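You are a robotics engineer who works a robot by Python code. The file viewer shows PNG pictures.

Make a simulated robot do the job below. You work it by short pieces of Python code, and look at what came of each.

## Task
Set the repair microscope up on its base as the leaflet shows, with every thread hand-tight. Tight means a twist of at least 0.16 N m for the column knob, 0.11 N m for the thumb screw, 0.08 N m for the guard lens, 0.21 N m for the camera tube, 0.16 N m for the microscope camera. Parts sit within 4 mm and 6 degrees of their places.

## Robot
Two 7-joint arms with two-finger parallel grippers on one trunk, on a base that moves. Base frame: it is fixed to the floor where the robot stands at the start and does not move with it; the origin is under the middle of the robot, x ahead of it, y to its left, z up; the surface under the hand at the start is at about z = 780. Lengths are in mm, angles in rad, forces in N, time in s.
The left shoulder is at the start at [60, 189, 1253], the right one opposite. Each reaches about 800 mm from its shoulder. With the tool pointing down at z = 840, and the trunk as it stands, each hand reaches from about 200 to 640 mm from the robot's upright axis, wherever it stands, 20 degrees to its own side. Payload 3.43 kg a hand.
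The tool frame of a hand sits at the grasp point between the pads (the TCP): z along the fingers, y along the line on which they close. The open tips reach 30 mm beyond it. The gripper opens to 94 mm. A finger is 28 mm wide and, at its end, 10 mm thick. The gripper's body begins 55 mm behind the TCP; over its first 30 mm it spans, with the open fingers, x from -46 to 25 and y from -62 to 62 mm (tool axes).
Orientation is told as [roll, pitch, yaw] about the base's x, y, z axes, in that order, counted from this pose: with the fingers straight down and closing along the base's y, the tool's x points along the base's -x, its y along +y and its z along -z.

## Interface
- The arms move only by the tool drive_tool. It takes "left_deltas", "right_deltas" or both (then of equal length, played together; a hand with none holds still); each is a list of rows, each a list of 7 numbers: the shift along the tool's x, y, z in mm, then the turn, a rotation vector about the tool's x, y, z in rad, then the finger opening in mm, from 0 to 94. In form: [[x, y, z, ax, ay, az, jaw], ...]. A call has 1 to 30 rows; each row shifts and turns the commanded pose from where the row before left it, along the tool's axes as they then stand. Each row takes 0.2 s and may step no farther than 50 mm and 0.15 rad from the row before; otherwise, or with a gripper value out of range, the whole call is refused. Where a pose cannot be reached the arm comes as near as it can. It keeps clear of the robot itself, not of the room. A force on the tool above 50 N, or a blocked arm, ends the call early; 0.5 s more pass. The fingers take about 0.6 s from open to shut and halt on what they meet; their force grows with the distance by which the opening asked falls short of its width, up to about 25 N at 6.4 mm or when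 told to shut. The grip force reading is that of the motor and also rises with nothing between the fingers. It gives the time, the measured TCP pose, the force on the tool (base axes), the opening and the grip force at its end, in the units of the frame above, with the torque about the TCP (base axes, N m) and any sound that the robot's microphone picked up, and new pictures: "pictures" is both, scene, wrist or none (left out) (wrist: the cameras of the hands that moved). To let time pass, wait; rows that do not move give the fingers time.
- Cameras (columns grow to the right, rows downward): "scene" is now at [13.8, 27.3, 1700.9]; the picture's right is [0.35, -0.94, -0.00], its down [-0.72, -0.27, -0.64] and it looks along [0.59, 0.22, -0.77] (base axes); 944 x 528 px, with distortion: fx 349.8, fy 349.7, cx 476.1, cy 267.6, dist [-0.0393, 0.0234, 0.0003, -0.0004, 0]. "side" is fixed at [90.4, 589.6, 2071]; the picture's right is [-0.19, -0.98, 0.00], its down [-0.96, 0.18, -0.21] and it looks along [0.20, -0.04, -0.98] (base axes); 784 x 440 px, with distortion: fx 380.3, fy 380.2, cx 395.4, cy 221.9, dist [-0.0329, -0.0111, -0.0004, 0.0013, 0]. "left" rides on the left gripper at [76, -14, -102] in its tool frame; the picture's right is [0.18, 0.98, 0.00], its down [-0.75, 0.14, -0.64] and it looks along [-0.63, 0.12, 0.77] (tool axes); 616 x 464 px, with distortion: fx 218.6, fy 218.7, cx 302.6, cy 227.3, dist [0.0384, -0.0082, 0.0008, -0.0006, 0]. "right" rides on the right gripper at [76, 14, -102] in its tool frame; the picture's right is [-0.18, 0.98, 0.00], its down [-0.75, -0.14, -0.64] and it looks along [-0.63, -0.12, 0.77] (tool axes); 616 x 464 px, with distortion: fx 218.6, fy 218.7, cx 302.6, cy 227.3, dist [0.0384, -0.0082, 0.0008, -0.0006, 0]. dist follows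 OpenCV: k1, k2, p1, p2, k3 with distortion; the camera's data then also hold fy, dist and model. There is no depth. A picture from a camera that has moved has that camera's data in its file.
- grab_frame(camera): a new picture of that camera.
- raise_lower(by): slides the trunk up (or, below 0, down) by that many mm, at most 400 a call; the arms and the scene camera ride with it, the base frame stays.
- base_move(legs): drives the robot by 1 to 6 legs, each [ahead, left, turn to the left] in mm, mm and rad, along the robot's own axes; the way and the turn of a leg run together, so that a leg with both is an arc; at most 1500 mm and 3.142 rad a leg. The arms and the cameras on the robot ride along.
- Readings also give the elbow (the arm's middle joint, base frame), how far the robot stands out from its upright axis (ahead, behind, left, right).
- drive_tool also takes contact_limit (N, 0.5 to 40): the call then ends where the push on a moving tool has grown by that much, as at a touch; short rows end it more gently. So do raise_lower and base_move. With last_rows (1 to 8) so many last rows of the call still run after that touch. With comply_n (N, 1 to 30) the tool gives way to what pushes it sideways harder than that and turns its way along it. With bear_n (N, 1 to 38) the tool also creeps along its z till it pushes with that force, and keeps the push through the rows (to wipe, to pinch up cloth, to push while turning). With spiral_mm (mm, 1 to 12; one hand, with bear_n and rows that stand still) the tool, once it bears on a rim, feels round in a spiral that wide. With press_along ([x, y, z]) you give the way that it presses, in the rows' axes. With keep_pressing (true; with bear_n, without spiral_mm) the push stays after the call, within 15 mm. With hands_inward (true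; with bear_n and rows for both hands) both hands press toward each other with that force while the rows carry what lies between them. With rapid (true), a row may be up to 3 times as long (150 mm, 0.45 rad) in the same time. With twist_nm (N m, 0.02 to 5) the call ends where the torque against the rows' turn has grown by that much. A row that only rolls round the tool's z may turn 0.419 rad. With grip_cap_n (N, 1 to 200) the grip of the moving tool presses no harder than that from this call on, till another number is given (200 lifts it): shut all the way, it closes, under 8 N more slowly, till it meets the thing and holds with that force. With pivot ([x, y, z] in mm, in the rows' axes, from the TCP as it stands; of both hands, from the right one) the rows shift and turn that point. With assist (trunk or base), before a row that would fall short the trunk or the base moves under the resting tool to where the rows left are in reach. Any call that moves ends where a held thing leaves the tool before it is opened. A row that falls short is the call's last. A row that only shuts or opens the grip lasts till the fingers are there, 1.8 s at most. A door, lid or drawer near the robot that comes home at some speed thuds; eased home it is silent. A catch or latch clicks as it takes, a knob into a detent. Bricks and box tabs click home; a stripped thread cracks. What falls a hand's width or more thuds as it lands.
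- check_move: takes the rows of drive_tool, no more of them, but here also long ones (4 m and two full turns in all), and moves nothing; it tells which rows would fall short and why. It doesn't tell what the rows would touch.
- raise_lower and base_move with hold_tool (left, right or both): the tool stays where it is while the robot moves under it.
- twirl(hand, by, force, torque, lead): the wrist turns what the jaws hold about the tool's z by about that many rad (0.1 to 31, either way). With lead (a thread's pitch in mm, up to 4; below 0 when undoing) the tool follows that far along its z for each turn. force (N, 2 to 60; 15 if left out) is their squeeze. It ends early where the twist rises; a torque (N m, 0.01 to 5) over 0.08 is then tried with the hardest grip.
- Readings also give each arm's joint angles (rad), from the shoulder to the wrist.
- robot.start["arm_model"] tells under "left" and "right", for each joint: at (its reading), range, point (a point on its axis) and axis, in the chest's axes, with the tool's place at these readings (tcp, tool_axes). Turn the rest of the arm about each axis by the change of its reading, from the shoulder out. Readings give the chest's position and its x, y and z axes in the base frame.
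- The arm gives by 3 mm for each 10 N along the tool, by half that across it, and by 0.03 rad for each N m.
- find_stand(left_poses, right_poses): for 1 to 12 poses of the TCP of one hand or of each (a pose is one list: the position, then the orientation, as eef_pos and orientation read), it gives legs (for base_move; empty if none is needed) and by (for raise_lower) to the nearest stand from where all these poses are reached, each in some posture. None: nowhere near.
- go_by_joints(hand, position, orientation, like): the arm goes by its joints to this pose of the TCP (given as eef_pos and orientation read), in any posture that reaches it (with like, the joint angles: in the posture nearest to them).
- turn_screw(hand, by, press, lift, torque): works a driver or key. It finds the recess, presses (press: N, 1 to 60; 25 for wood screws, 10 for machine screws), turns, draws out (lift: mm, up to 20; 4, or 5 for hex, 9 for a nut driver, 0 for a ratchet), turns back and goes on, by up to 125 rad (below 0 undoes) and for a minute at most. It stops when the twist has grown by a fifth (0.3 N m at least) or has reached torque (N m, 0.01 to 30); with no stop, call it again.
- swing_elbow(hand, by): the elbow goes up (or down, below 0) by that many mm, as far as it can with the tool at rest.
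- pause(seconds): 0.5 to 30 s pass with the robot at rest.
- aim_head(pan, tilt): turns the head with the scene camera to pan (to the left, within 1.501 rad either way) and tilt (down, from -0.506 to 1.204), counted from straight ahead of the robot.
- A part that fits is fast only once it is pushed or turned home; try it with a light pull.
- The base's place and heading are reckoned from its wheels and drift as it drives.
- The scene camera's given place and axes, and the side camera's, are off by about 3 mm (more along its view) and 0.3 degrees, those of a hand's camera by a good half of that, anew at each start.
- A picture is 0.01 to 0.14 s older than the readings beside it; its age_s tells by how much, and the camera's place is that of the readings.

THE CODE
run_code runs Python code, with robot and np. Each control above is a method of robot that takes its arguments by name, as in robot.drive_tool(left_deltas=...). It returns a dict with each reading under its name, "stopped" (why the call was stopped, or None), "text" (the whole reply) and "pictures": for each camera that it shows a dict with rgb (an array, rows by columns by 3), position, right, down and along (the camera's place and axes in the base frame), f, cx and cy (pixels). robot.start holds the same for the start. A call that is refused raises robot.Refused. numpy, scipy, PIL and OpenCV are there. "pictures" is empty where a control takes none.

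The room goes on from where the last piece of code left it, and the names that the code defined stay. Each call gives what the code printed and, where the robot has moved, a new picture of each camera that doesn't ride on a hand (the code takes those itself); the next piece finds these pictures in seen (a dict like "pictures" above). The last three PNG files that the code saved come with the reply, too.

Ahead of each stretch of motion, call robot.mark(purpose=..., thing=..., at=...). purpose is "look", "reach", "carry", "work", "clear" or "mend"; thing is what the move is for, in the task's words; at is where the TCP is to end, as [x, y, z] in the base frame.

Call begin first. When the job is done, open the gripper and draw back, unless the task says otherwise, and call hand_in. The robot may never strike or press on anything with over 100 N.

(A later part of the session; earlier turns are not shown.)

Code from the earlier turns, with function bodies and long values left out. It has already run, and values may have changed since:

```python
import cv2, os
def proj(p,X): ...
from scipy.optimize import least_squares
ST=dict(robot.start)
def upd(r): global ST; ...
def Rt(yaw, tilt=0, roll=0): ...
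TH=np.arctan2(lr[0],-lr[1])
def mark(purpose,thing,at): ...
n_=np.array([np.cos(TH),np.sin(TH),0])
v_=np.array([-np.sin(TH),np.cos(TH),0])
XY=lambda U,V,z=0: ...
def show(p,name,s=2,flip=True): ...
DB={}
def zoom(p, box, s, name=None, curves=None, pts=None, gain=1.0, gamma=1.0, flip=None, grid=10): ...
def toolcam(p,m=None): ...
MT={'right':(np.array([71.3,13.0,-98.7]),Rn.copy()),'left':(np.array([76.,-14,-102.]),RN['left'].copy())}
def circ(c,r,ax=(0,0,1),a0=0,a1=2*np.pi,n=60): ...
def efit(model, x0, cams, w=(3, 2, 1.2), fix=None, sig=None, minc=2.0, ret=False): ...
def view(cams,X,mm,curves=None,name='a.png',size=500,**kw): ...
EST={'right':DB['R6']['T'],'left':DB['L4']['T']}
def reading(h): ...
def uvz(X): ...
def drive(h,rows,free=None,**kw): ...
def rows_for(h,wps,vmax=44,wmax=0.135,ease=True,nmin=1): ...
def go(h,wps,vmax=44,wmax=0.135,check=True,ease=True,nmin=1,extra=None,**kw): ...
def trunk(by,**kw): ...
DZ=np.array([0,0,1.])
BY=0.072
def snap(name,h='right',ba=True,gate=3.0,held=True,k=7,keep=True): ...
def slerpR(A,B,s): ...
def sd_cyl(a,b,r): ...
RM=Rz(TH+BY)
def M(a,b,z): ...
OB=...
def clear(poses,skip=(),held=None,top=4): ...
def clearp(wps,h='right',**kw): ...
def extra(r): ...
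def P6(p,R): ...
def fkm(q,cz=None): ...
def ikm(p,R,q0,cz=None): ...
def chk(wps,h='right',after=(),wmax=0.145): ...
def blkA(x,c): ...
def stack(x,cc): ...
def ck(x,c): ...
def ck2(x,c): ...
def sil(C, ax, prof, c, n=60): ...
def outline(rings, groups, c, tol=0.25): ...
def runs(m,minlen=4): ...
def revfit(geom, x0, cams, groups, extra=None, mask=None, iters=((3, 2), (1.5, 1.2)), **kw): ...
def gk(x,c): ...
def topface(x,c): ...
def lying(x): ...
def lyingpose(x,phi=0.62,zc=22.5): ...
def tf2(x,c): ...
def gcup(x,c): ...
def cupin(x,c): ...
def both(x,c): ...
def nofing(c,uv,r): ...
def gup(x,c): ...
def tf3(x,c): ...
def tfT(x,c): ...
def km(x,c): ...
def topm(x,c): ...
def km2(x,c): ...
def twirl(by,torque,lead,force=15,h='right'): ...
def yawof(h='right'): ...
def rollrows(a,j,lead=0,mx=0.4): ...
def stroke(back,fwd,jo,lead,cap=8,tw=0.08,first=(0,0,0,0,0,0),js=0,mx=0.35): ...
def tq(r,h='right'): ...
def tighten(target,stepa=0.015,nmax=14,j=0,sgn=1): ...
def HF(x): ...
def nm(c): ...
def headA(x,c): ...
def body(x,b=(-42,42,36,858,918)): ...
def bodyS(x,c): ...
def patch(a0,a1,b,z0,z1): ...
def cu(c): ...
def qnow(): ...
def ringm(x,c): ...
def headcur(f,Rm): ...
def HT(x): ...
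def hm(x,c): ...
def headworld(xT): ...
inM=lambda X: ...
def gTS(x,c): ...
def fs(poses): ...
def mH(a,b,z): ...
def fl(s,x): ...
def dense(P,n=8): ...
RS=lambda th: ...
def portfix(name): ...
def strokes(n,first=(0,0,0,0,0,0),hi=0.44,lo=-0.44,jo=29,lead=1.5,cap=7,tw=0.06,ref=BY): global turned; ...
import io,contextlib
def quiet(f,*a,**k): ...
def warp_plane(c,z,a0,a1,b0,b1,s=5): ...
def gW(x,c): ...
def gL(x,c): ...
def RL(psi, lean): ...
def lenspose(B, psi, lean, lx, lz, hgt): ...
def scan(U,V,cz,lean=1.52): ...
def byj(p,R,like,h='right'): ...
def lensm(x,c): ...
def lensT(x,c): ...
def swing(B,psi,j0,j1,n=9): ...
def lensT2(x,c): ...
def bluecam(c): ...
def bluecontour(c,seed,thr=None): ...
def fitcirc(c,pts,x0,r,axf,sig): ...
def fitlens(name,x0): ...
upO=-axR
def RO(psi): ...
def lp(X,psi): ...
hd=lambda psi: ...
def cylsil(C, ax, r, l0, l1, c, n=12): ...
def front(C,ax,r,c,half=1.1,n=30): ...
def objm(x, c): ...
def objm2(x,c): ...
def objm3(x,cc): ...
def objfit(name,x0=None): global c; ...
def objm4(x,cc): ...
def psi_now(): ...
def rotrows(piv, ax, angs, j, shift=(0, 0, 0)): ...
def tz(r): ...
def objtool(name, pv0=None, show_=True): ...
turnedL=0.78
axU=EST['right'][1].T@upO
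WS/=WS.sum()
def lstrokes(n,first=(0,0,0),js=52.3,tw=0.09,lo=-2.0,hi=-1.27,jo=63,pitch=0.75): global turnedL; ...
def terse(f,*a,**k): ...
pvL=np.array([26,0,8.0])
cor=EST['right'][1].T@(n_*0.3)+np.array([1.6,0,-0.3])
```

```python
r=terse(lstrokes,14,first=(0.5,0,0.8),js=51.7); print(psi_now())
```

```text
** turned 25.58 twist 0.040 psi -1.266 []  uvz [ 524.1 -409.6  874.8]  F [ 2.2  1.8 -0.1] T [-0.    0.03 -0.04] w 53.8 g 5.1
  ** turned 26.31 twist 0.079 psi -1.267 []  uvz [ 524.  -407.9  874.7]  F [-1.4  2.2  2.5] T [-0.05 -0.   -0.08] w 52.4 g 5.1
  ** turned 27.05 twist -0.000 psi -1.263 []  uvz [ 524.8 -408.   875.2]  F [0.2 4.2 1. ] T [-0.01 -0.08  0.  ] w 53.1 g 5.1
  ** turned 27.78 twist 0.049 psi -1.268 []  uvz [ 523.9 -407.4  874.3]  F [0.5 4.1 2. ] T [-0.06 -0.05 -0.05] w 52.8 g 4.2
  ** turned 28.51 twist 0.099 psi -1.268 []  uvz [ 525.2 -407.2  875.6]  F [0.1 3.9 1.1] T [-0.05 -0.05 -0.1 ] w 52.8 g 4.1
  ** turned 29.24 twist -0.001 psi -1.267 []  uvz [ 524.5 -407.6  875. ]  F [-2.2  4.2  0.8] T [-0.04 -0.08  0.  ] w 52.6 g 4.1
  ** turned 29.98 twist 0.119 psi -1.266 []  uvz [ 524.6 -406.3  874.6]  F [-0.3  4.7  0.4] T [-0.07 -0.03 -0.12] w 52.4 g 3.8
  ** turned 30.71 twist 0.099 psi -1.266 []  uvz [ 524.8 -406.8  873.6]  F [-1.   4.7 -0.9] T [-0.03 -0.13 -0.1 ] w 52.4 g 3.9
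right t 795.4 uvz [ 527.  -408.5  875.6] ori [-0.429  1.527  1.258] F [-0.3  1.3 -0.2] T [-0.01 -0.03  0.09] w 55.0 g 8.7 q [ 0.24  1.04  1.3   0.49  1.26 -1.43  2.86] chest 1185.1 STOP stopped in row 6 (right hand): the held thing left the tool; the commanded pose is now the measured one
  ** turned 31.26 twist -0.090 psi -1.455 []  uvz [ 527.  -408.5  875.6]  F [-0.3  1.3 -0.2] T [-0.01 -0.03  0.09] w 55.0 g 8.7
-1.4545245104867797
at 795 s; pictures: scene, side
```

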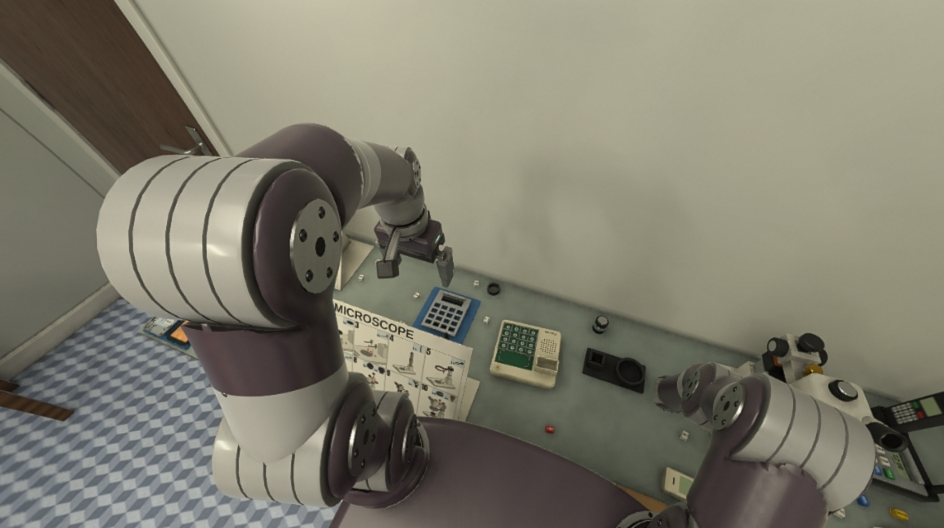

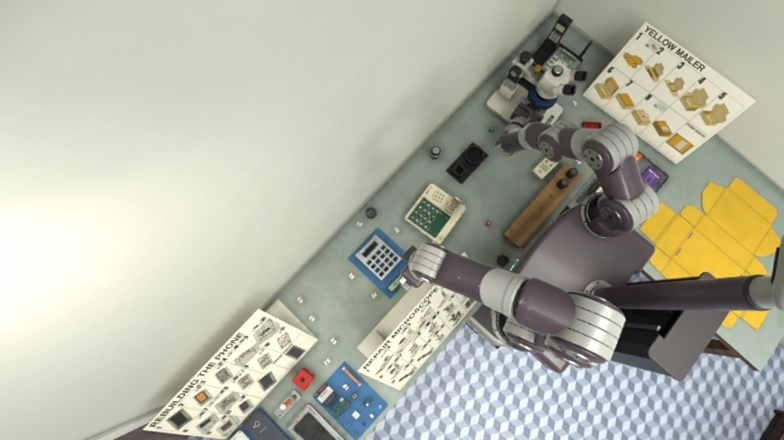

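```python
print([l for l in r['text'].split('\n') if 'heard' in l or 'sound' in l])
xa=objtool('R152',pv0=[23,0,8],show_=True)
pvL=np.array([23,0.1,float(np.clip((xa[6]+xa[8])/2,6,11))]); axU=EST['right'][1].T@upO
def tL(r):
    R=EST['right'][1]; F=np.array(r.get('right_mean force',r['right_contact_force'])); return -float((np.array(r['right_ft_torque'])-np.cross(R@np.array([12.5,0,pvL[2]])/1000,F))@upO)
r=drive('right',[[0,0,0,0,0,0,0]],grip_cap_n=200); print(tL(r))
out=[]
for i in range(11):
    r=upd(robot.drive_tool(right_deltas=[[float(v) for v in w] for w in rotrows(pvL,axU,[0.012],0)]+[[0,0,0,0,0,0,0]])); EST['right']=reading('right')
    out.append((round(float(psi_now()),3),round(tL(r),3),ST['right_width']))
    if r['stopped'] or 'heard' in r['text']: print(r['stopped'],extra(r)); break
    if len(out)>1 and (out[-1][1]+out[-2][1])/2>=0.115 or out[-1][1]>0.15: break
print(out)
```

```text
[]
   est [ 527.04 -408.53  875.6 ] [-0.429  1.527  1.258]
   fit [23.151  0.587  7.439 -0.017  0.035  0.952  8.144  0.953  7.229] n 113 med 0.13
right t 795.7 uvz [ 527.1 -408.6  875.6] ori [-0.424  1.527  1.264] F [-1.   0.6  0.3] T [ 0.02 -0.06  0.17] w 54.2 g 23.2 q [ 0.24  1.04  1.29  0.48  1.26 -1.43  2.86] chest 1185.1 
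   >> stops so far: 3, the hardest at 74 N
   read-pred [ 0.1 -0.1  0. ] [0. 0. 1.]
-0.16748986743638836
[(-1.45, 0.036, 54.2), (-1.439, 0.109, 54.2), (-1.434, 0.115, 54.2), (-1.416, 0.096, 54.2), (-1.408, 0.16, 54.2)]
at 799 s; pictures: scene, side, a.png
```

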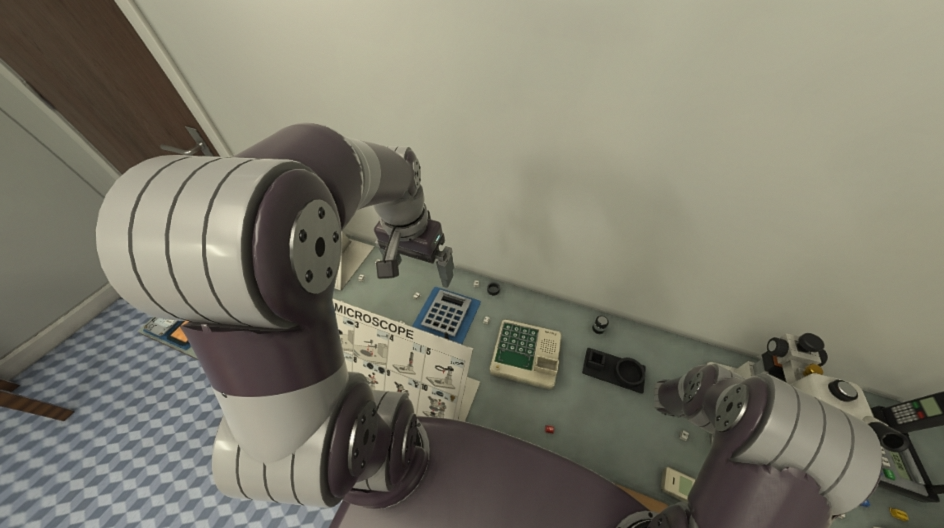

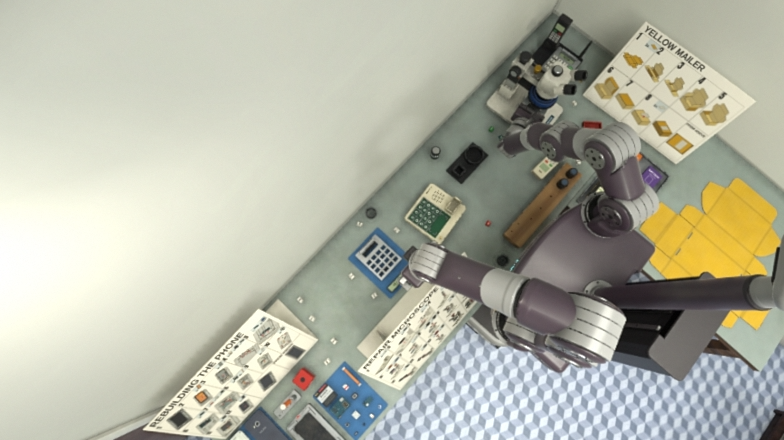

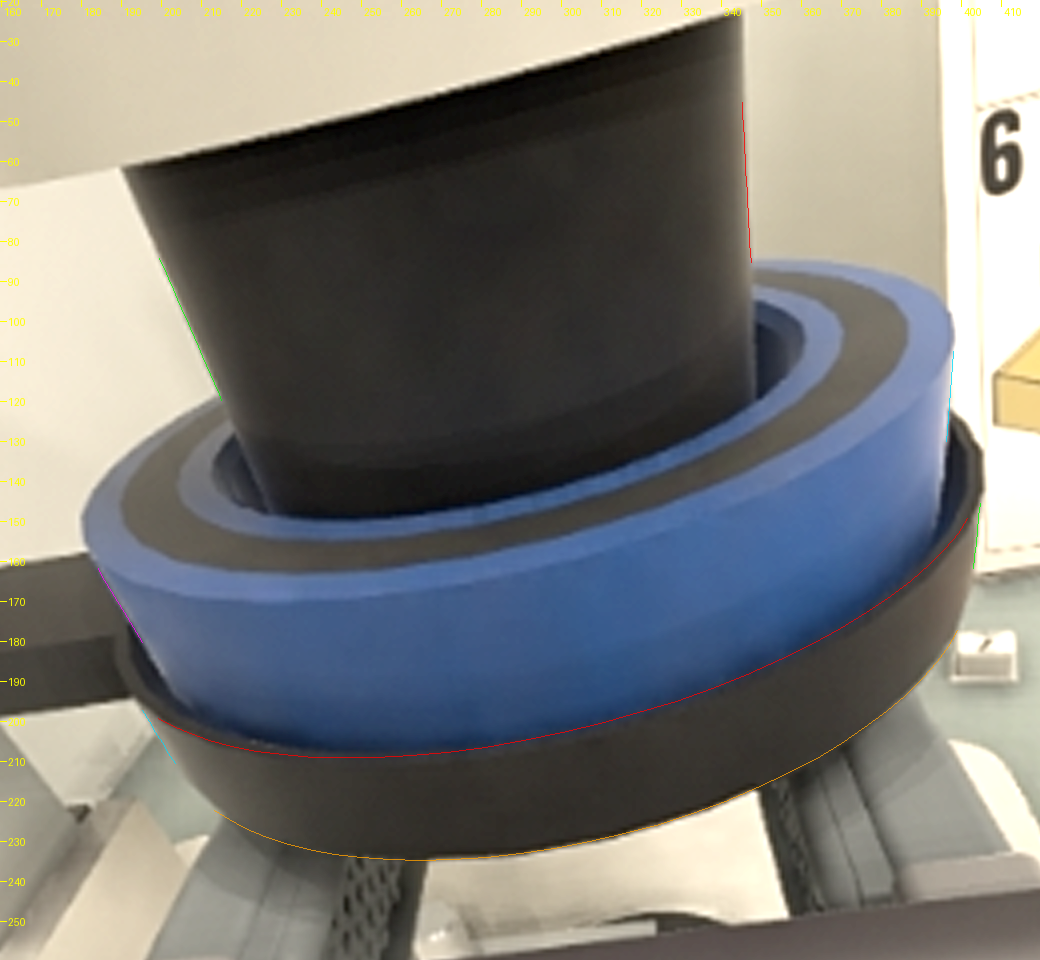

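```python
v=[]
for i in range(3):
    r=upd(robot.pause(seconds=0.5)); v.append(round(tL(r),3))
print(v,r['right_ft_torque'],r['right_contact_force'])
```

```text
[0.124, 0.172, 0.139] [0.01, -0.02, -0.12] [1.9, 1.5, 0.2]
at 800 s; pictures: scene, side
```

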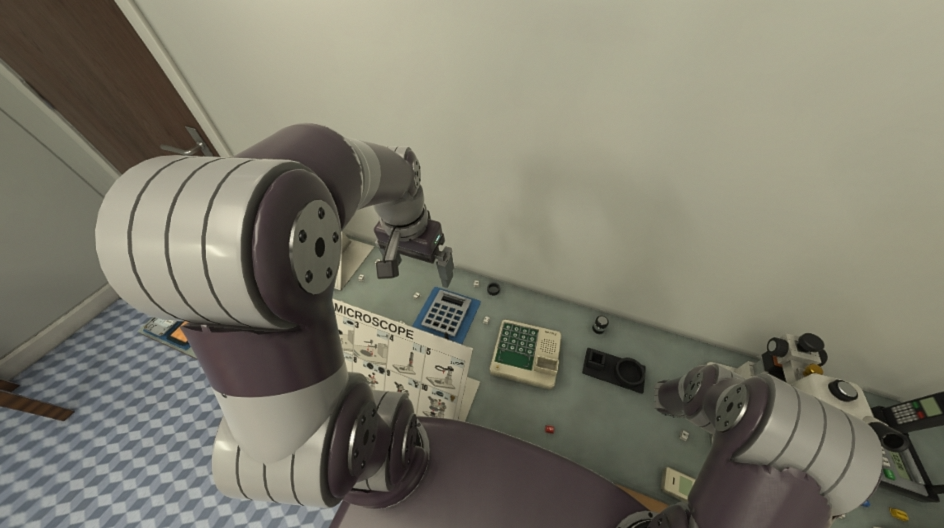

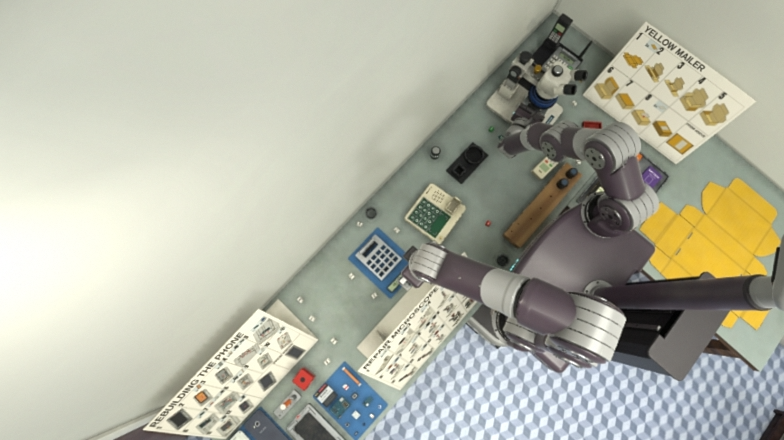

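```python
p0,R0=EST['right']
PE=p0-R0[:,2]*115-DZ*8
mark('clear','guard lens',PE)
r=drive('right',[[0,0,0,0,0,0,66]])
wps=[(p0-R0[:,2]*45-DZ*6,R0,66),(p0-R0[:,2]*115-DZ*8,RO(-1.5),60)]
clearp(wps,skip=('objective',)); 
if chk(wps):
    r=go('right',wps)
    snap('R153',ba=False); c=DB['R153']['c']
    zoom(c,(130,0,430,200),5,'a.png',flip=False,gain=1.5,gamma=.8)
cams=[DB[n]['c'] for n in ('R118','R75','R80','R136')]
view(cams,XY(275,-285,825),55,name='b.png',size=470,gain=2,gamma=.8);
```

```text
right t 801.0 uvz [ 527.6 -409.3  874.8] ori [-0.419  1.529  1.319] F [ 0.7 -0.2  0.1] T [ 0.02 -0.01  0.  ] w 66.4 g 0.0 q [ 0.25  1.02  1.33  0.5   1.19 -1.42  2.89] chest 1185.2 
   >> stops so far: 3, the hardest at 74 N
   read-pred [ 0.9 -0.9 -0.8] [-5.  1.  5.]
   clear: [(('fingers', 'brring'), 7.2, 0), (('fingers', 'bracket'), 9.1, 0), (('fingers', 'light'), 13.4, 0), (('housing', 'stand'), 26.5, 3)]
  rows 4 k 1 every row is in reach
right t 802.4 uvz [ 506.3 -295.6  871. ] ori [-0.39   1.536  1.264] F [-0.6 -0.4  0.4] T [0.   0.   0.01] w 60.5 g 0.0 q [-0.1   1.06  1.33  0.5   1.61 -1.55  2.9 ] chest 1193.8 
   >> stops so far: 3, the hardest at 74 N
   read-pred [-1.8 -0.6 -1.5] [-3.  2. 12.]
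   est [ 507.19 -295.28  871.76] [-0.398  1.534  1.25 ]
at 802 s; pictures: scene, side, a.png, b.png
```

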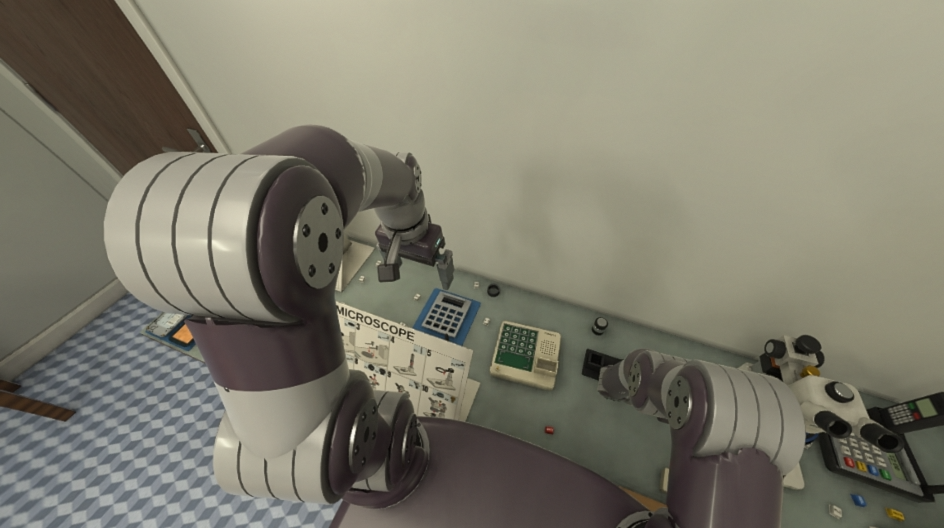

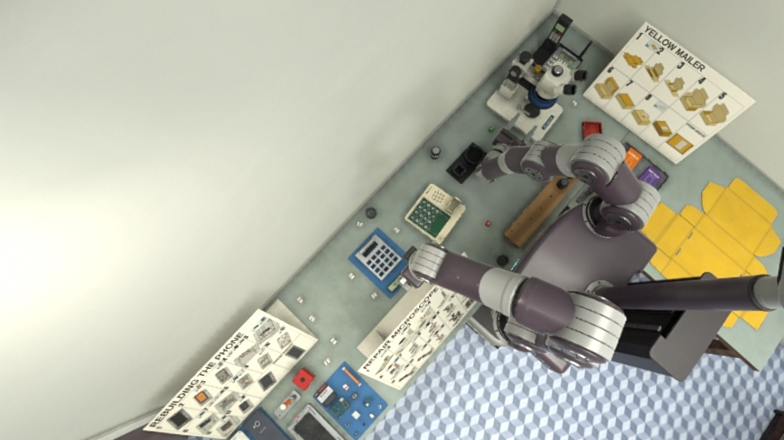

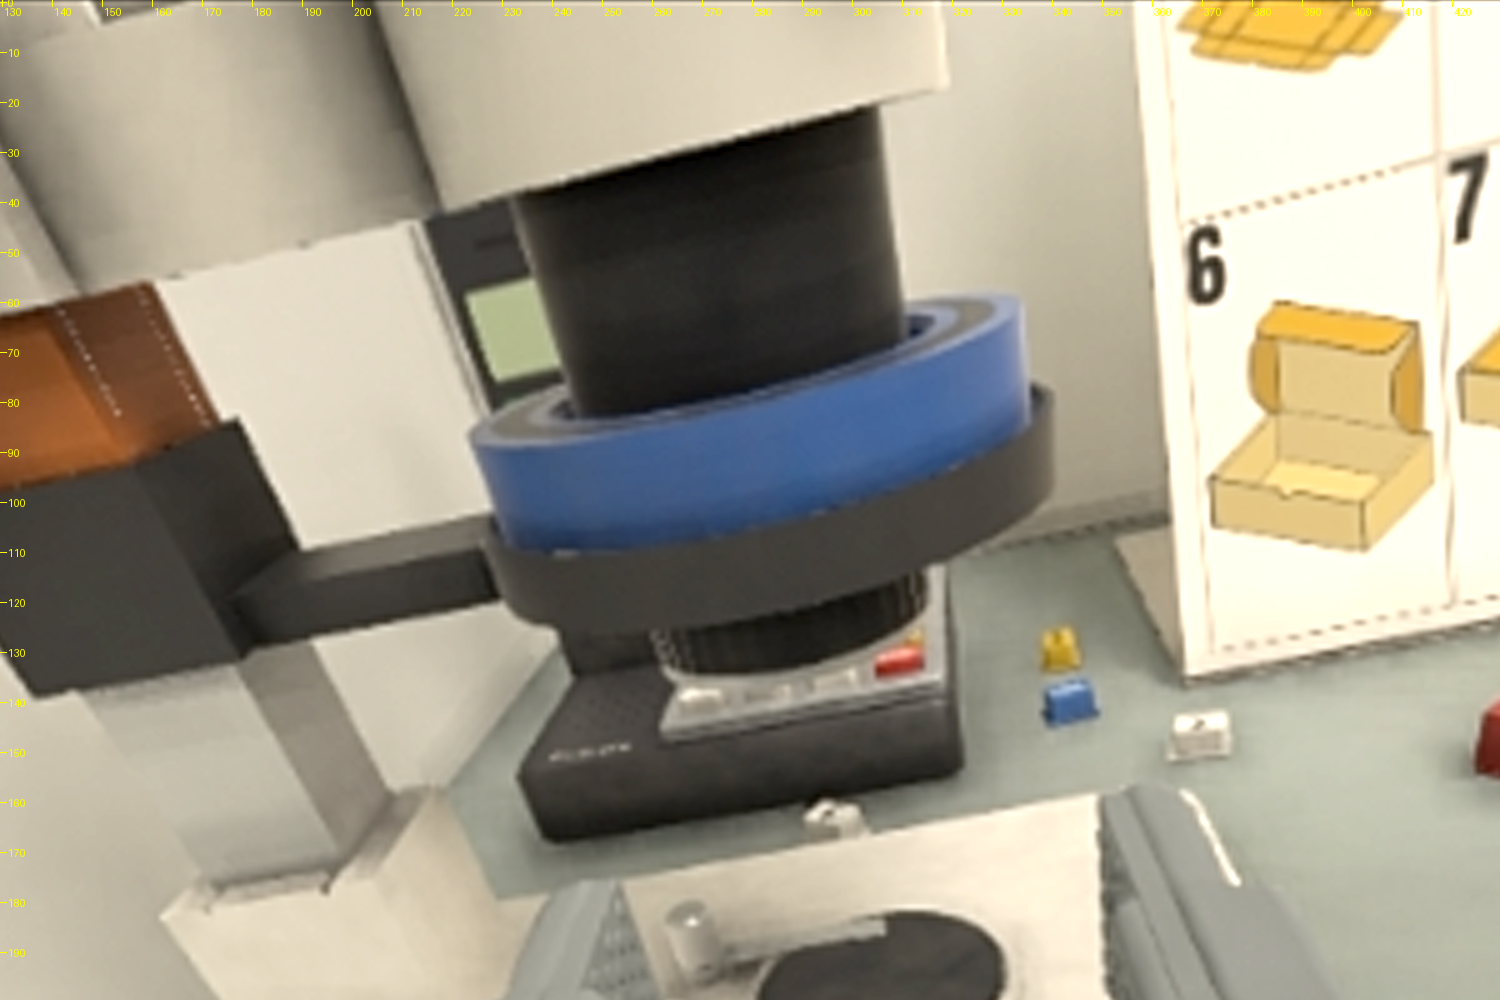

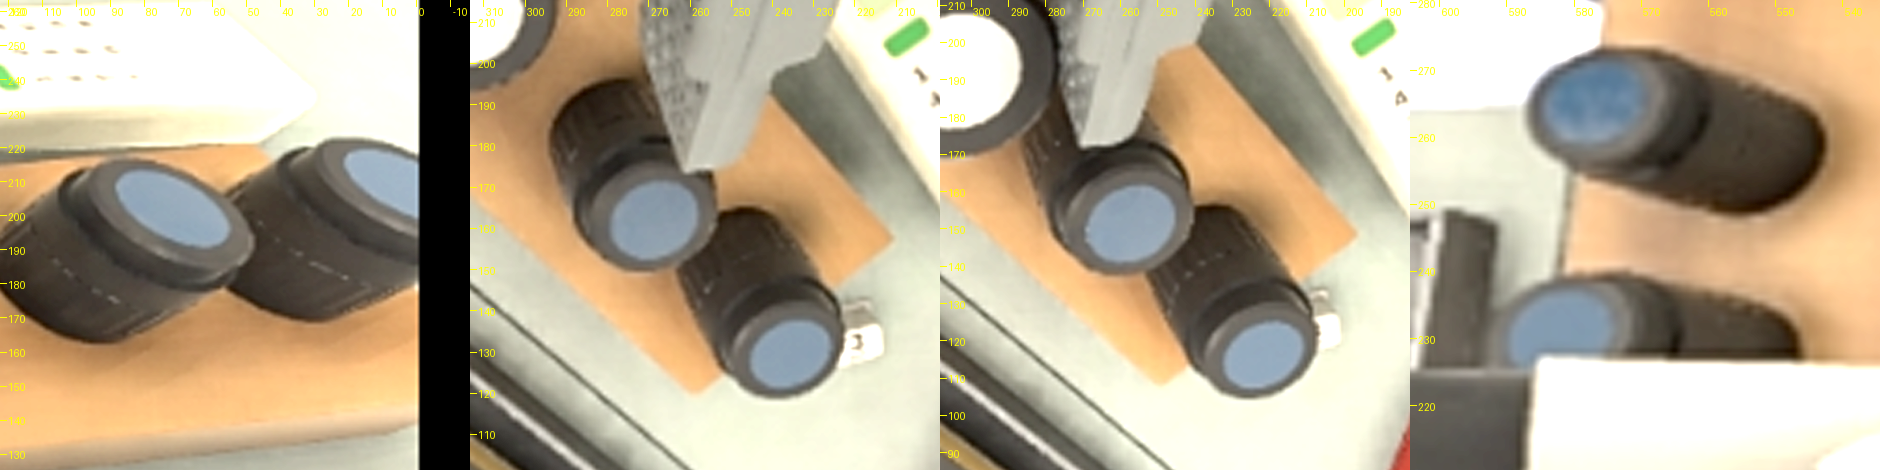

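```python
cams=[DB[n]['c'] for n in ('R118','R75','R80','R79','R136')]
xe=efit(lambda x,c:[circ(XY(x[0],x[1],x[2]),x[3],n=40)]+([circ(XY(x[4],x[5],x[2]),x[3],n=40)] if c is not cams[0] and c is not cams[4] else []),[275.4,-259.2,838.6,9.5,275,-312],[cams[0],cams[1],cams[2],cams[3],cams[4]],w=(4,3,2,1.2))
prof=lambda top:[(0,13.5),(1,14.5),(4.5,14.5),(8,15.5),(top-804.6,15.5)]
cv=[r for k in(0,4) for r in sil(XY(xe[k],xe[k+1],xe[2]),-DZ,prof(xe[2]),None)]+[circ(XY(xe[k],xe[k+1],xe[2]),xe[3]) for k in(0,4)]
view([cams[0],cams[1],cams[4]],XY(275,-275,825),45,curves=cv,name='a.png',size=620,gain=2,gamma=.8)
REp=Rt(TH-np.pi/2)
for cz in (1344,):
    qA=qnow(); PB=XY(345,-285,925)
    qB,e=ikm(PB,REp,[0.7,.8,1.2,1.6,0,-.5,.8],cz); print(np.round(qB,2),e)
    path=[(*fkm(qA+(qB-qA)*s,cz),50) for s in np.linspace(0,1,25)]
    print([tuple(np.round(uvz(p)).astype(int).tolist()) for p,R,j in path[::3]]); clear(path)
```

```text
fit [ 276.117 -259.444  840.041   11.122  272.016 -314.846] n 208 med 0.35
[ 0.74  0.84  0.83  1.72  0.   -0.25  0.84] 0.00032919460351491555
[(506, -293, 1025), (526, -321, 1006), (536, -343, 985), (533, -355, 961), (517, -358, 939), (488, -352, 921), (448, -336, 911), (399, -313, 912), (345, -285, 925)]
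   clear: [(('fingers', 'objective'), -18.3, 11), (('fingers', 'head'), -17.8, 8), (('fingers', 'armring'), -13.0, 9), (('fingers', 'light'), -9.6, 15)]
at 802 s; pictures: a.png
```

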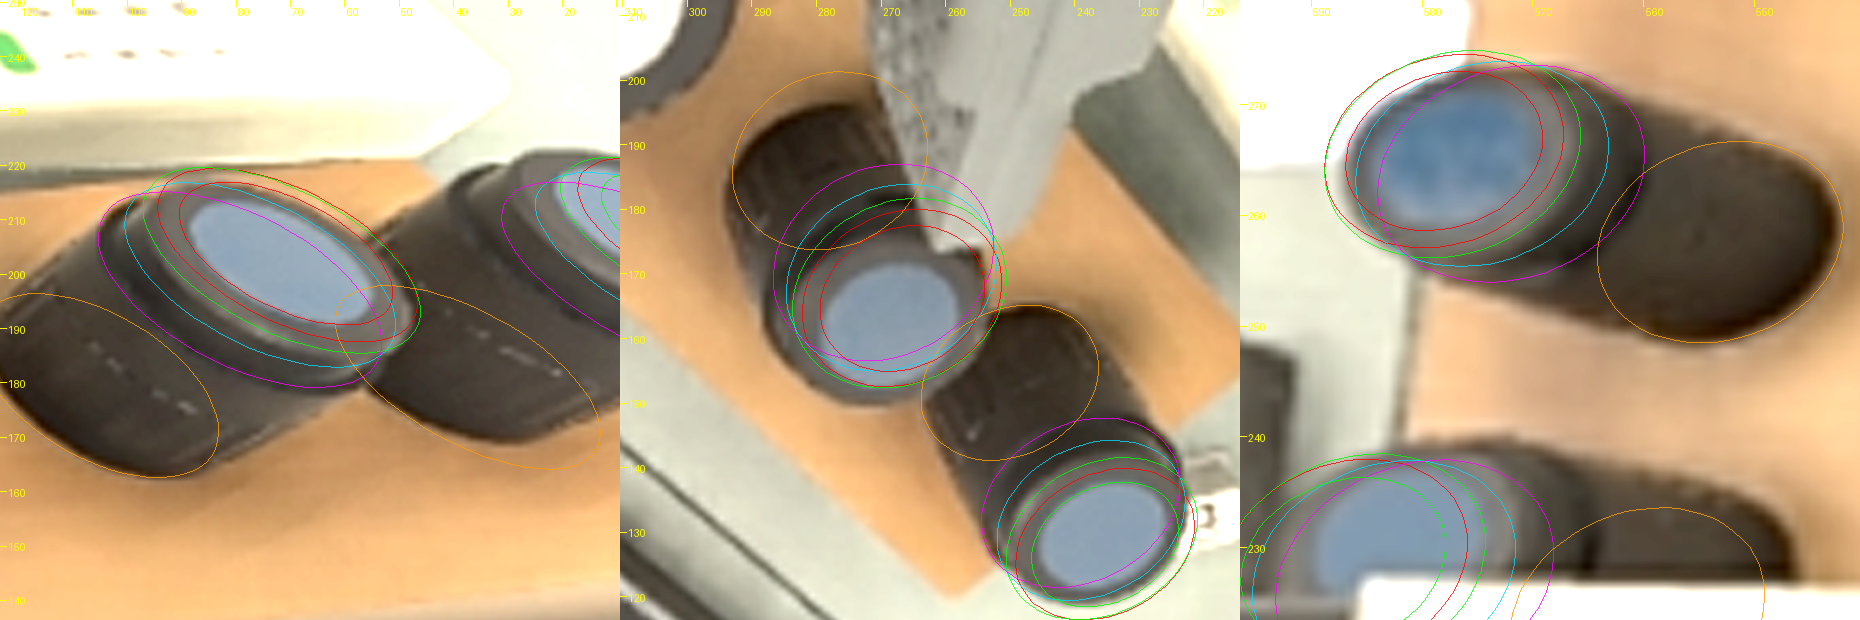

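```python
axE=RM@np.array([-np.cos(.765),0,np.sin(.765)])   # eyetube axis, outward
MOUTH={s:M(-181.3,s*31+0.5,1050.5) for s in(1,-1)}
def RE(roll): return Rt(TH+BY,np.pi/2-.765,roll)
print(RE(0)[:,2],-axE)
for roll,yw in((0,0),(np.pi/2,-np.pi/2),(np.pi,np.pi),(-np.pi/2,np.pi/2),(0.8,-0.8)):
    q,e=ikm(XY(275,-312,850),Rt(TH+yw),[0.9,1.,1.1,1.6,0,-.6,(-1-yw+np.pi)%(2*np.pi)-np.pi],1344); o=[np.round(q,2)]
    R0=Rt(TH+yw); R1=RE(roll); P1=MOUTH[-1]+axE*25
    for s in np.linspace(0,1,11)[1:]: q,e=ikm(XY(275,-312,900)*(1-s)+P1*s,slerpR(R0,R1,s),q,1344)
    print(roll,o[0],np.round(q,2),round(e,1),np.round(uvz(R1[:,0]),2))
```

```text
[ 0.547  0.47  -0.693] [ 0.547  0.47  -0.693]
0 [ 1.06  1.15  0.78  1.58  0.   -0.37 -1.04] [ 1.22  0.73  0.6   1.59 -1.49 -0.76  0.3 ] 0.0 [-0.69 -0.05 -0.72]
1.5707963267948966 [ 1.06  1.16  0.78  1.58  0.   -0.37  0.53] [ 1.22  0.73  0.6   1.59 -1.49 -0.76  1.87] 0.0 [-0.07  1.   -0.  ]
3.141592653589793 [ 1.06  1.16  0.77  1.59  0.   -0.38  2.1 ] [ 1.2   1.16 -0.21  2.19 -1.12 -0.83  3.  ] 25.8 [0.69 0.05 0.72]
-1.5707963267948966 [ 1.06  1.16  0.78  1.58  0.   -0.37 -2.61] [ 1.22  0.73  0.6   1.59 -1.49 -0.76 -1.27] 0.0 [ 0.07 -1.   -0.  ]
0.8 [ 1.06  1.16  0.78  1.58  0.   -0.37 -0.24] [ 1.22  0.73  0.6   1.59 -1.49 -0.76  1.1 ] 0.0 [-0.53  0.68 -0.5 ]
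at 802 s; pictures: none, as the robot has not moved
```

```python
OB['lens']=sd_cyl(M(-114,0,878),M(-114,0,897),26)
for PB in (XY(350,-200,925),XY(330,-180,920),XY(360,-150,930)):
    qA=qnow(); qB,e=ikm(PB,REp,[0.4,.8,1.2,1.6,0,-.5,1.2],1344); print(np.round(qB,2),round(e,2))
    path=[(*fkm(qA+(qB-qA)*s,1344),60) for s in np.linspace(0,1,25)]
    print([tuple(np.round(uvz(p)).astype(int).tolist()) for p,R,j in path[::3]]); clear(path)
p0,R0=EST['right']; clear([(p0+[0,0,z],R0,60) for z in range(0,151,10)])
```

```text
[ 0.4   0.84  0.89  1.81  0.   -0.39  1.19] 0.0
[(506, -293, 1025), (528, -307, 1007), (540, -312, 985), (540, -309, 961), (526, -297, 938), (499, -279, 919), (458, -255, 909), (408, -228, 910), (350, -200, 925)]
   clear: [(('fingers', 'head'), 16.1, 8), (('fingers', 'armring'), 16.2, 8), (('fingers', 'tubeL'), 16.7, 4), (('fingers', 'light'), 26.7, 13)]
[ 0.33  0.88  0.9   1.86  0.   -0.5   1.25] 0.0
[(506, -293, 1025), (525, -305, 1007), (534, -307, 984), (531, -302, 959), (515, -288, 934), (485, -267, 914), (442, -241, 903), (389, -211, 904), (330, -180, 920)]
   clear: [(('fingers', 'tubeL'), 18.6, 4), (('fingers', 'head'), 22.4, 7), (('fingers', 'armring'), 22.9, 8), (('fingers', 'light'), 33.0, 12)]
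[ 0.14  0.83  0.87  1.85  0.   -0.4   1.45] 0.0
[(506, -293, 1025), (533, -295, 1008), (551, -288, 986), (555, -272, 963), (544, -250, 940), (518, -224, 922), (476, -197, 912), (422, -171, 914), (360, -150, 930)]
   clear: [(('fingers', 'tubeL'), 31.1, 3), (('fingers', 'head'), 38.0, 4), (('fingers', 'armring'), 43.1, 6), (('fingers', 'objective'), 53.3, 6)]
   clear: [(('housing', 'stand'), 25.7, 0), (('wrist', 'stand'), 28.5, 0), (('flange', 'stand'), 37.5, 0), (('fingers', 'tubeL'), 39.4, 15)]
at 802 s; pictures: none, as the robot has not moved
```

```python
E2=XY(274,-312,839); E1=XY(275.6,-259.3,839)
mark('reach','eyepiece',E2+[0,0,8])
r=trunk(150)
if not r['stopped']:
    PP=E2+[0,0,48]; qA=qnow(); qB,e=ikm(PP,REp,[1.0,1.,.8,1.6,0,-.4,.55]); p0=EST['right'][0]
    ctrl=np.array([p0,XY(450,-230,990),XY(330,-270,925),PP+[0,0,14]]); wps=[]
    for s in np.linspace(0,1,13)[1:]:
        b=np.array([(1-s)**3,3*s*(1-s)**2,3*s*s*(1-s),s**3]); wps.append((b@ctrl,fkm(qA+(qB-qA)*s)[1],50))
    wps.append((PP,REp,48))
    m=clearp(wps); print(len(rows_for('right',wps,44,0.145)))
    if m>10 and chk(wps):
        r=go('right',wps,wmax=0.145)
        c=snap('R154',gate=5,k=9); show(DB['R154'],'a.png',2.5)
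```

```text
right t 804.8 uvz [ 508.4 -295.1 1021.2] ori [-0.386  1.536  1.267] F [-0.6  0.1  0.5] T [ 0.01 -0.02  0.01] w 60.5 g 0.0 q [-0.1   1.06  1.33  0.49  1.61 -1.55  2.89] chest 1341.7 
   >> stops so far: 3, the hardest at 74 N
   clear: [(('fingers', 'eye2'), 16.0, 26), (('fingers', 'eye1'), 32.3, 26), (('fingers', 'tubeL'), 42.3, 0), (('fingers', 'rack'), 48.5, 26)]
25
  rows 25 k 1 every row is in reach
right t 810.4 uvz [ 271.2 -311.3  888.3] ori [ 0.003  0.    -1.57 ] F [-0.5  0.1 -0.5] T [-0.01  0.02  0.02] w 48.2 g 0.1 q [ 1.07  0.76  1.22  1.41 -0.   -0.25  0.53] chest 1342.6 
   >> stops so far: 3, the hardest at 74 N
   read-pred [-2.8  0.7  1.3] [ 0. -3.  1.]
R154 {'R0': 64, 'R118': 29, 'R9': 8, 'R17': 33, 'R18': 15, 'R20': 1, 'R19': 0, 'R13': 0, 'R15': 2}
BA 58 pics 3492 pts med px 0.17 mount [ 71.962  12.975 -98.943] [ 0.272 -2.355 -2.54 ] drift {6: array([7.458, 3.619, 9.847])}
   R154 inl 74 true-read [ 0.6  0.6 -0.5  0.8 -1.  -0.4]
   est [ 271.27 -310.72  887.14] [ 0.002 -0.002 -1.571]
at 810 s; pictures: scene, side, a.png
```

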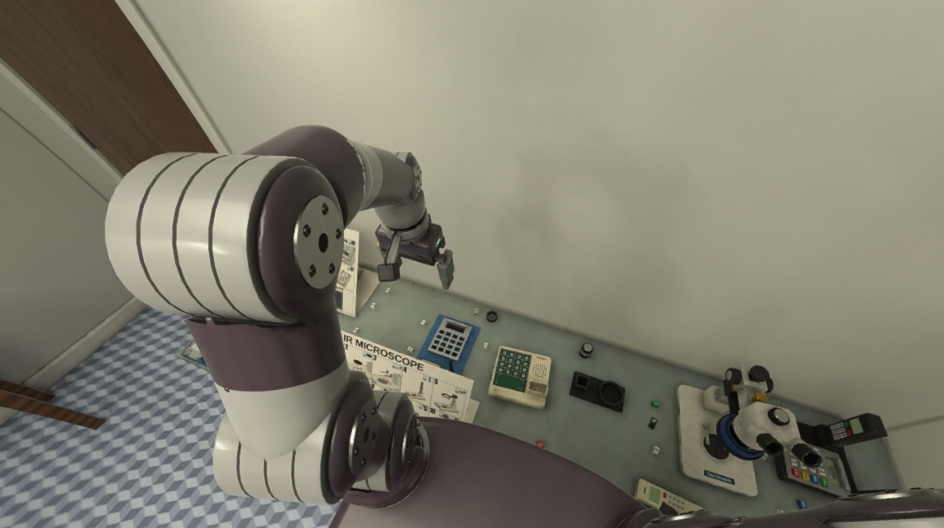

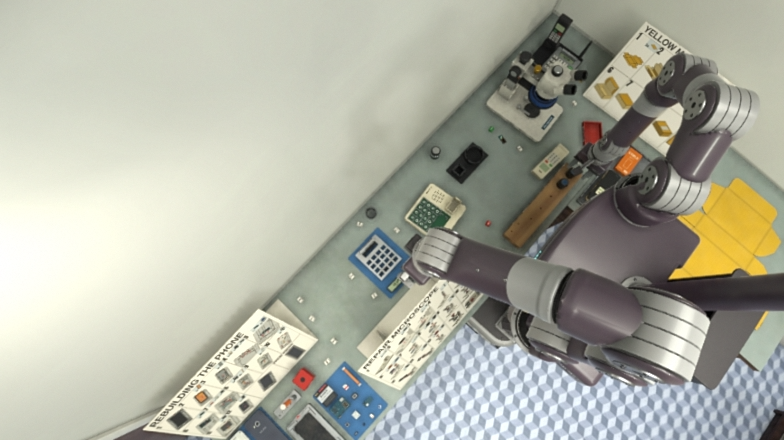

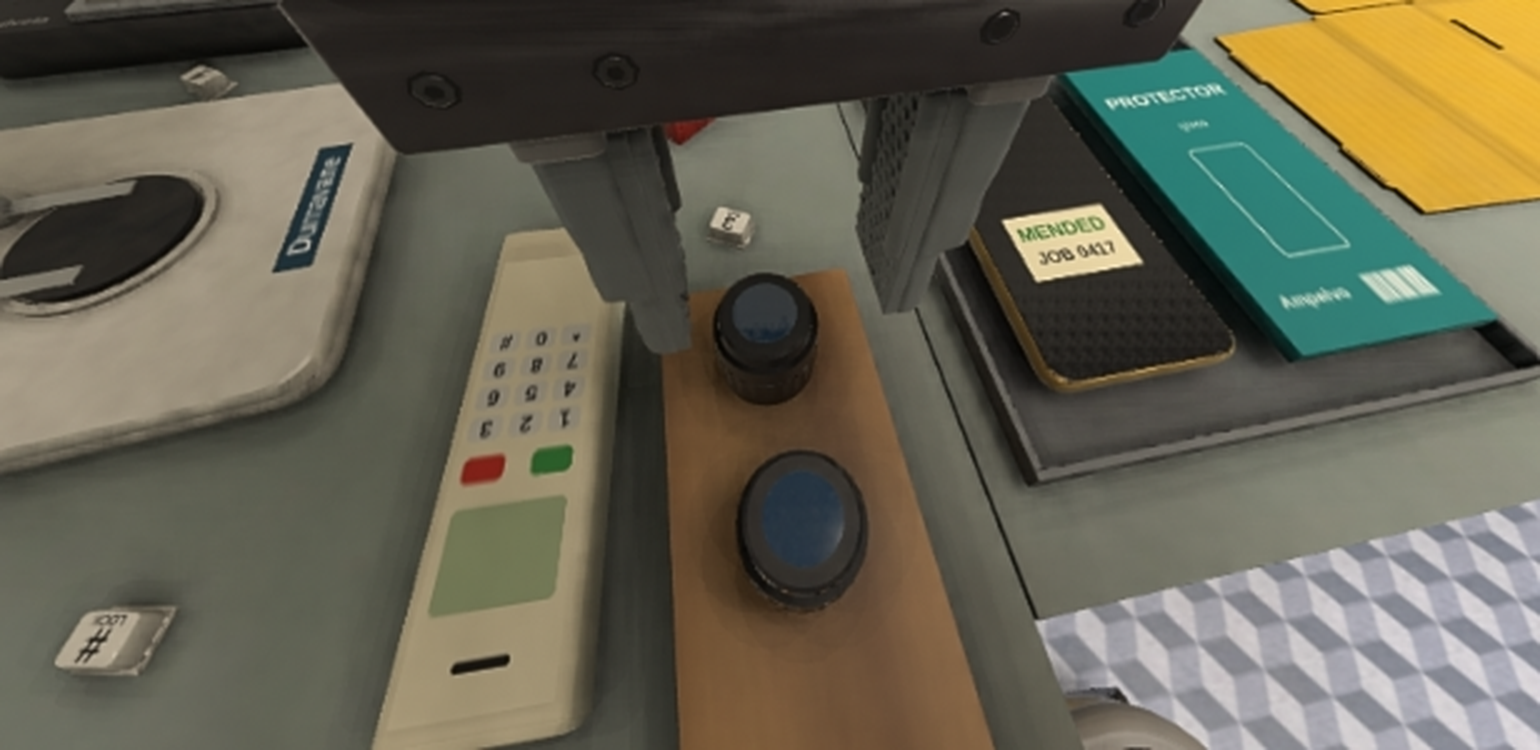

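```python
cA=DB['R154']['c']; cB=DB['R118']['c']
def bc(c,X,d=10):
    a=cv2.GaussianBlur(c['rgb'].astype(np.float32),(0,0),.5); g=a[...,2]-a[...,0]; sd=proj(c,X); v0=np.median(g[int(sd[1])-2:int(sd[1])+3,int(sd[0])-2:int(sd[0])+3]); return bluecontour(c,sd,thr=(v0-1)/2)
P1a=bc(cA,E1); P1b=bc(cB,E1); P2a=bc(cA,E2)
def dist(c,pts,C,r,ax=DZ):
    uv=proj(c,circ(C,r,ax,n=500)); return np.sqrt(((pts[:,None]-uv[None])**2).sum(2).min(1)+1e-4)
f=lambda x:np.r_[dist(cA,P1a,XY(*x[:3]),x[3]),dist(cB,P1b,XY(*x[:3]),x[3])*.5,dist(cA,P2a,XY(x[4],x[5],x[2]),x[3])]
s=least_squares(f,[275.6,-259.3,839,9.5,274,-312],loss='soft_l1',f_scale=.3); xe=s.x; print(xe,np.median(s.fun))
def gE(x,c): return XY(x[0],x[1],xe[2]),-DZ,[(0,x[2]-1),(1,x[2]),(x[3],x[2]),(x[4],x[5]),(xe[2]-804.6,x[5])]
x1,mod=revfit(gE,[xe[0],xe[1],14.5,4.5,8,15.3],[cA,cB],[[0,1,2],[3,4]],fix=[0,1,3],sig=[1,1,1,1,2,1])
cv=[r for k in(0,4) for r in sil(*gE([xe[k],xe[k+1],*x1[2:]],None),None)]+[circ(XY(xe[k],xe[k+1],xe[2]),xe[3]) for k in(0,4)]
view([cA,cB],XY(275,-280,825),50,curves=cv,name='a.png',size=800,gain=2,gamma=.8);
```

```text
[ 275.546 -260.432  837.97     9.111  275.925 -311.786] 0.13700921867641208
   fit [ 275.546 -260.432   14.175    4.5      6.766   15.75 ] n 153 med 0.31
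   fit [ 275.546 -260.432   14.016    4.5      6.247   15.682] n 150 med 0.22
at 810 s; pictures: a.png
```

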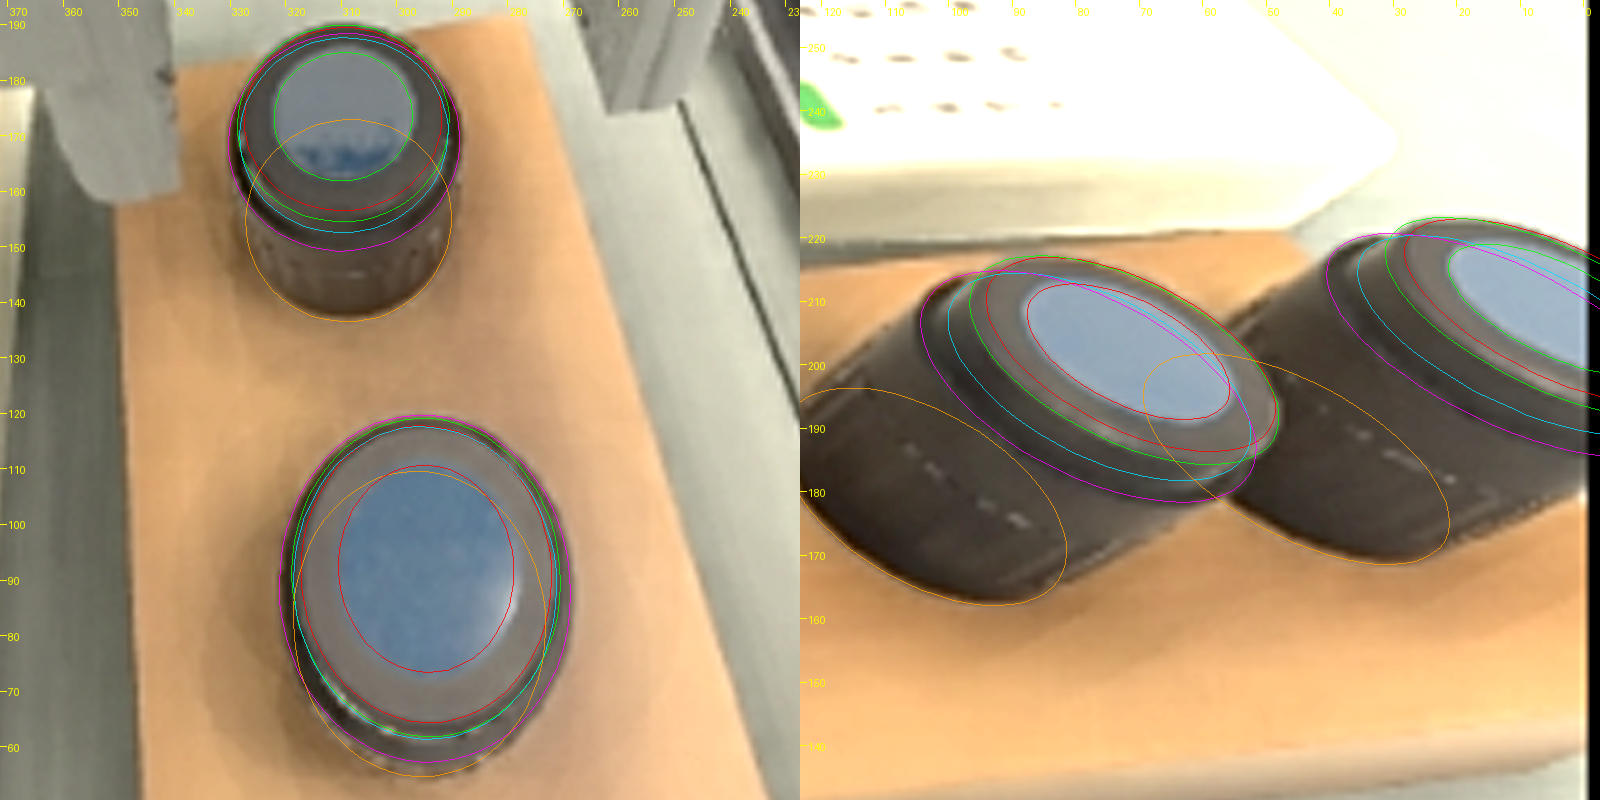

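```python
E1=XY(xe[0],xe[1],xe[2]); E2=XY(xe[4],xe[5],xe[2])
def eyeT(name,x0=(0,0,6)):
    ct=toolcam(DB[name],MT['right']); pts=bc(ct,np.array(x0,float))
    s=least_squares(lambda x:np.r_[dist(ct,pts,x,9.15),0.3*(x-x0)/[3,3,.5]],np.array(x0,float),loss='soft_l1',f_scale=.3); print('   glass in tool',s.x,np.median(s.fun)); return s.x,ct
def pick_eye(E,name):
    G=E+[0,0,6]
    r=go('right',[(G+[0,0,30],REp,46),(G,REp,42)],vmax=18)
    if r['stopped']: return r
    snap(name+'a',ba=False); x,ct=eyeT(name+'a')
    r=drive('right',[[float(np.clip(x[0],-2,2))*.8,float(np.clip(x[1],-2,2))*.8,0,0,0,0,42],[0,0,0,0,0,0,0]] if np.hypot(x[0],x[1])>1.2 else [[0,0,0,0,0,0,0]],grip_cap_n=200)
    if r['stopped'] or not 28<ST['right_width']<34: return r
    mark('carry','eyepiece',MOUTH[-1 if E is E2 else 1]+axE*39)
    p0,R0=EST['right']; r=go('right',[(p0+[0,0,48],R0,0)],vmax=14,extra=[[0,0,0,0,0,0,0]]*2); print(extra(r))
    snap(name,ba=False); return r
r=pick_eye(E2,'R155')
xE,ct=eyeT('R155')
profE=[(0,13),(1,14),(6.2,14),(6.3,15.75),(33.4,15.75),(33.4,11.5),(53,11.5)]
view([ct],np.array([0,0,28.]),36,curves=sil(xE,np.array([0,0,1.]),profE,None),name='a.png',size=800,gain=2,gamma=.8);
```

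```text
right t 811.8 uvz [ 277.5 -311.7  843.8] ori [-0.002  0.005 -1.573] F [-0.5  0.2  0.1] T [-0.01 -0.01  0.  ] w 42.3 g 0.1 q [ 1.04  0.96  1.18  1.25  0.   -0.24  0.55] chest 1342.6 
   >> stops so far: 3, the hardest at 74 N
   read-pred [ 1.5  0.  -0.2] [ 5.  2. -3.]
   est [ 276.31 -311.78  843.93] [-0.001  0.001 -1.571]
   glass in tool [-29.96   -4.598  55.83 ] 0.9009647324464157
right t 812.5 uvz [ 274.8 -315.   843.6] ori [-0.001  0.006 -1.573] F [0.5 1.2 0. ] T [ 0.04 -0.05  0.03] w 31.0 g 25.8 q [ 1.06  0.96  1.18  1.24 -0.01 -0.23  0.54] chest 1342.6 
   >> stops so far: 3, the hardest at 74 N
   read-pred [ 0.1 -1.7 -0.3] [ 5.  0. -2.]
right t 814.0 uvz [ 275.6 -314.5  891.4] ori [-0.002  0.005 -1.573] F [-1.2 -0.2 -0.8] T [ 0.01 -0.03 -0.01] w 31.0 g 24.5 q [ 1.06  0.75  1.2   1.42  0.   -0.22  0.53] chest 1342.6 
   >> stops so far: 3, the hardest at 74 N
   read-pred [ 0.9 -0.7 -0.4] [ 3.  1. -1.]
['right_mean force: [-0.79, 0.16, -0.47]']
   est [ 274.95 -313.96  891.73] [-0.001  0.003 -1.572]
   glass in tool [-15.26   -1.778  35.842] 0.820194923952985
at 814 s; pictures: scene, side, a.png
```

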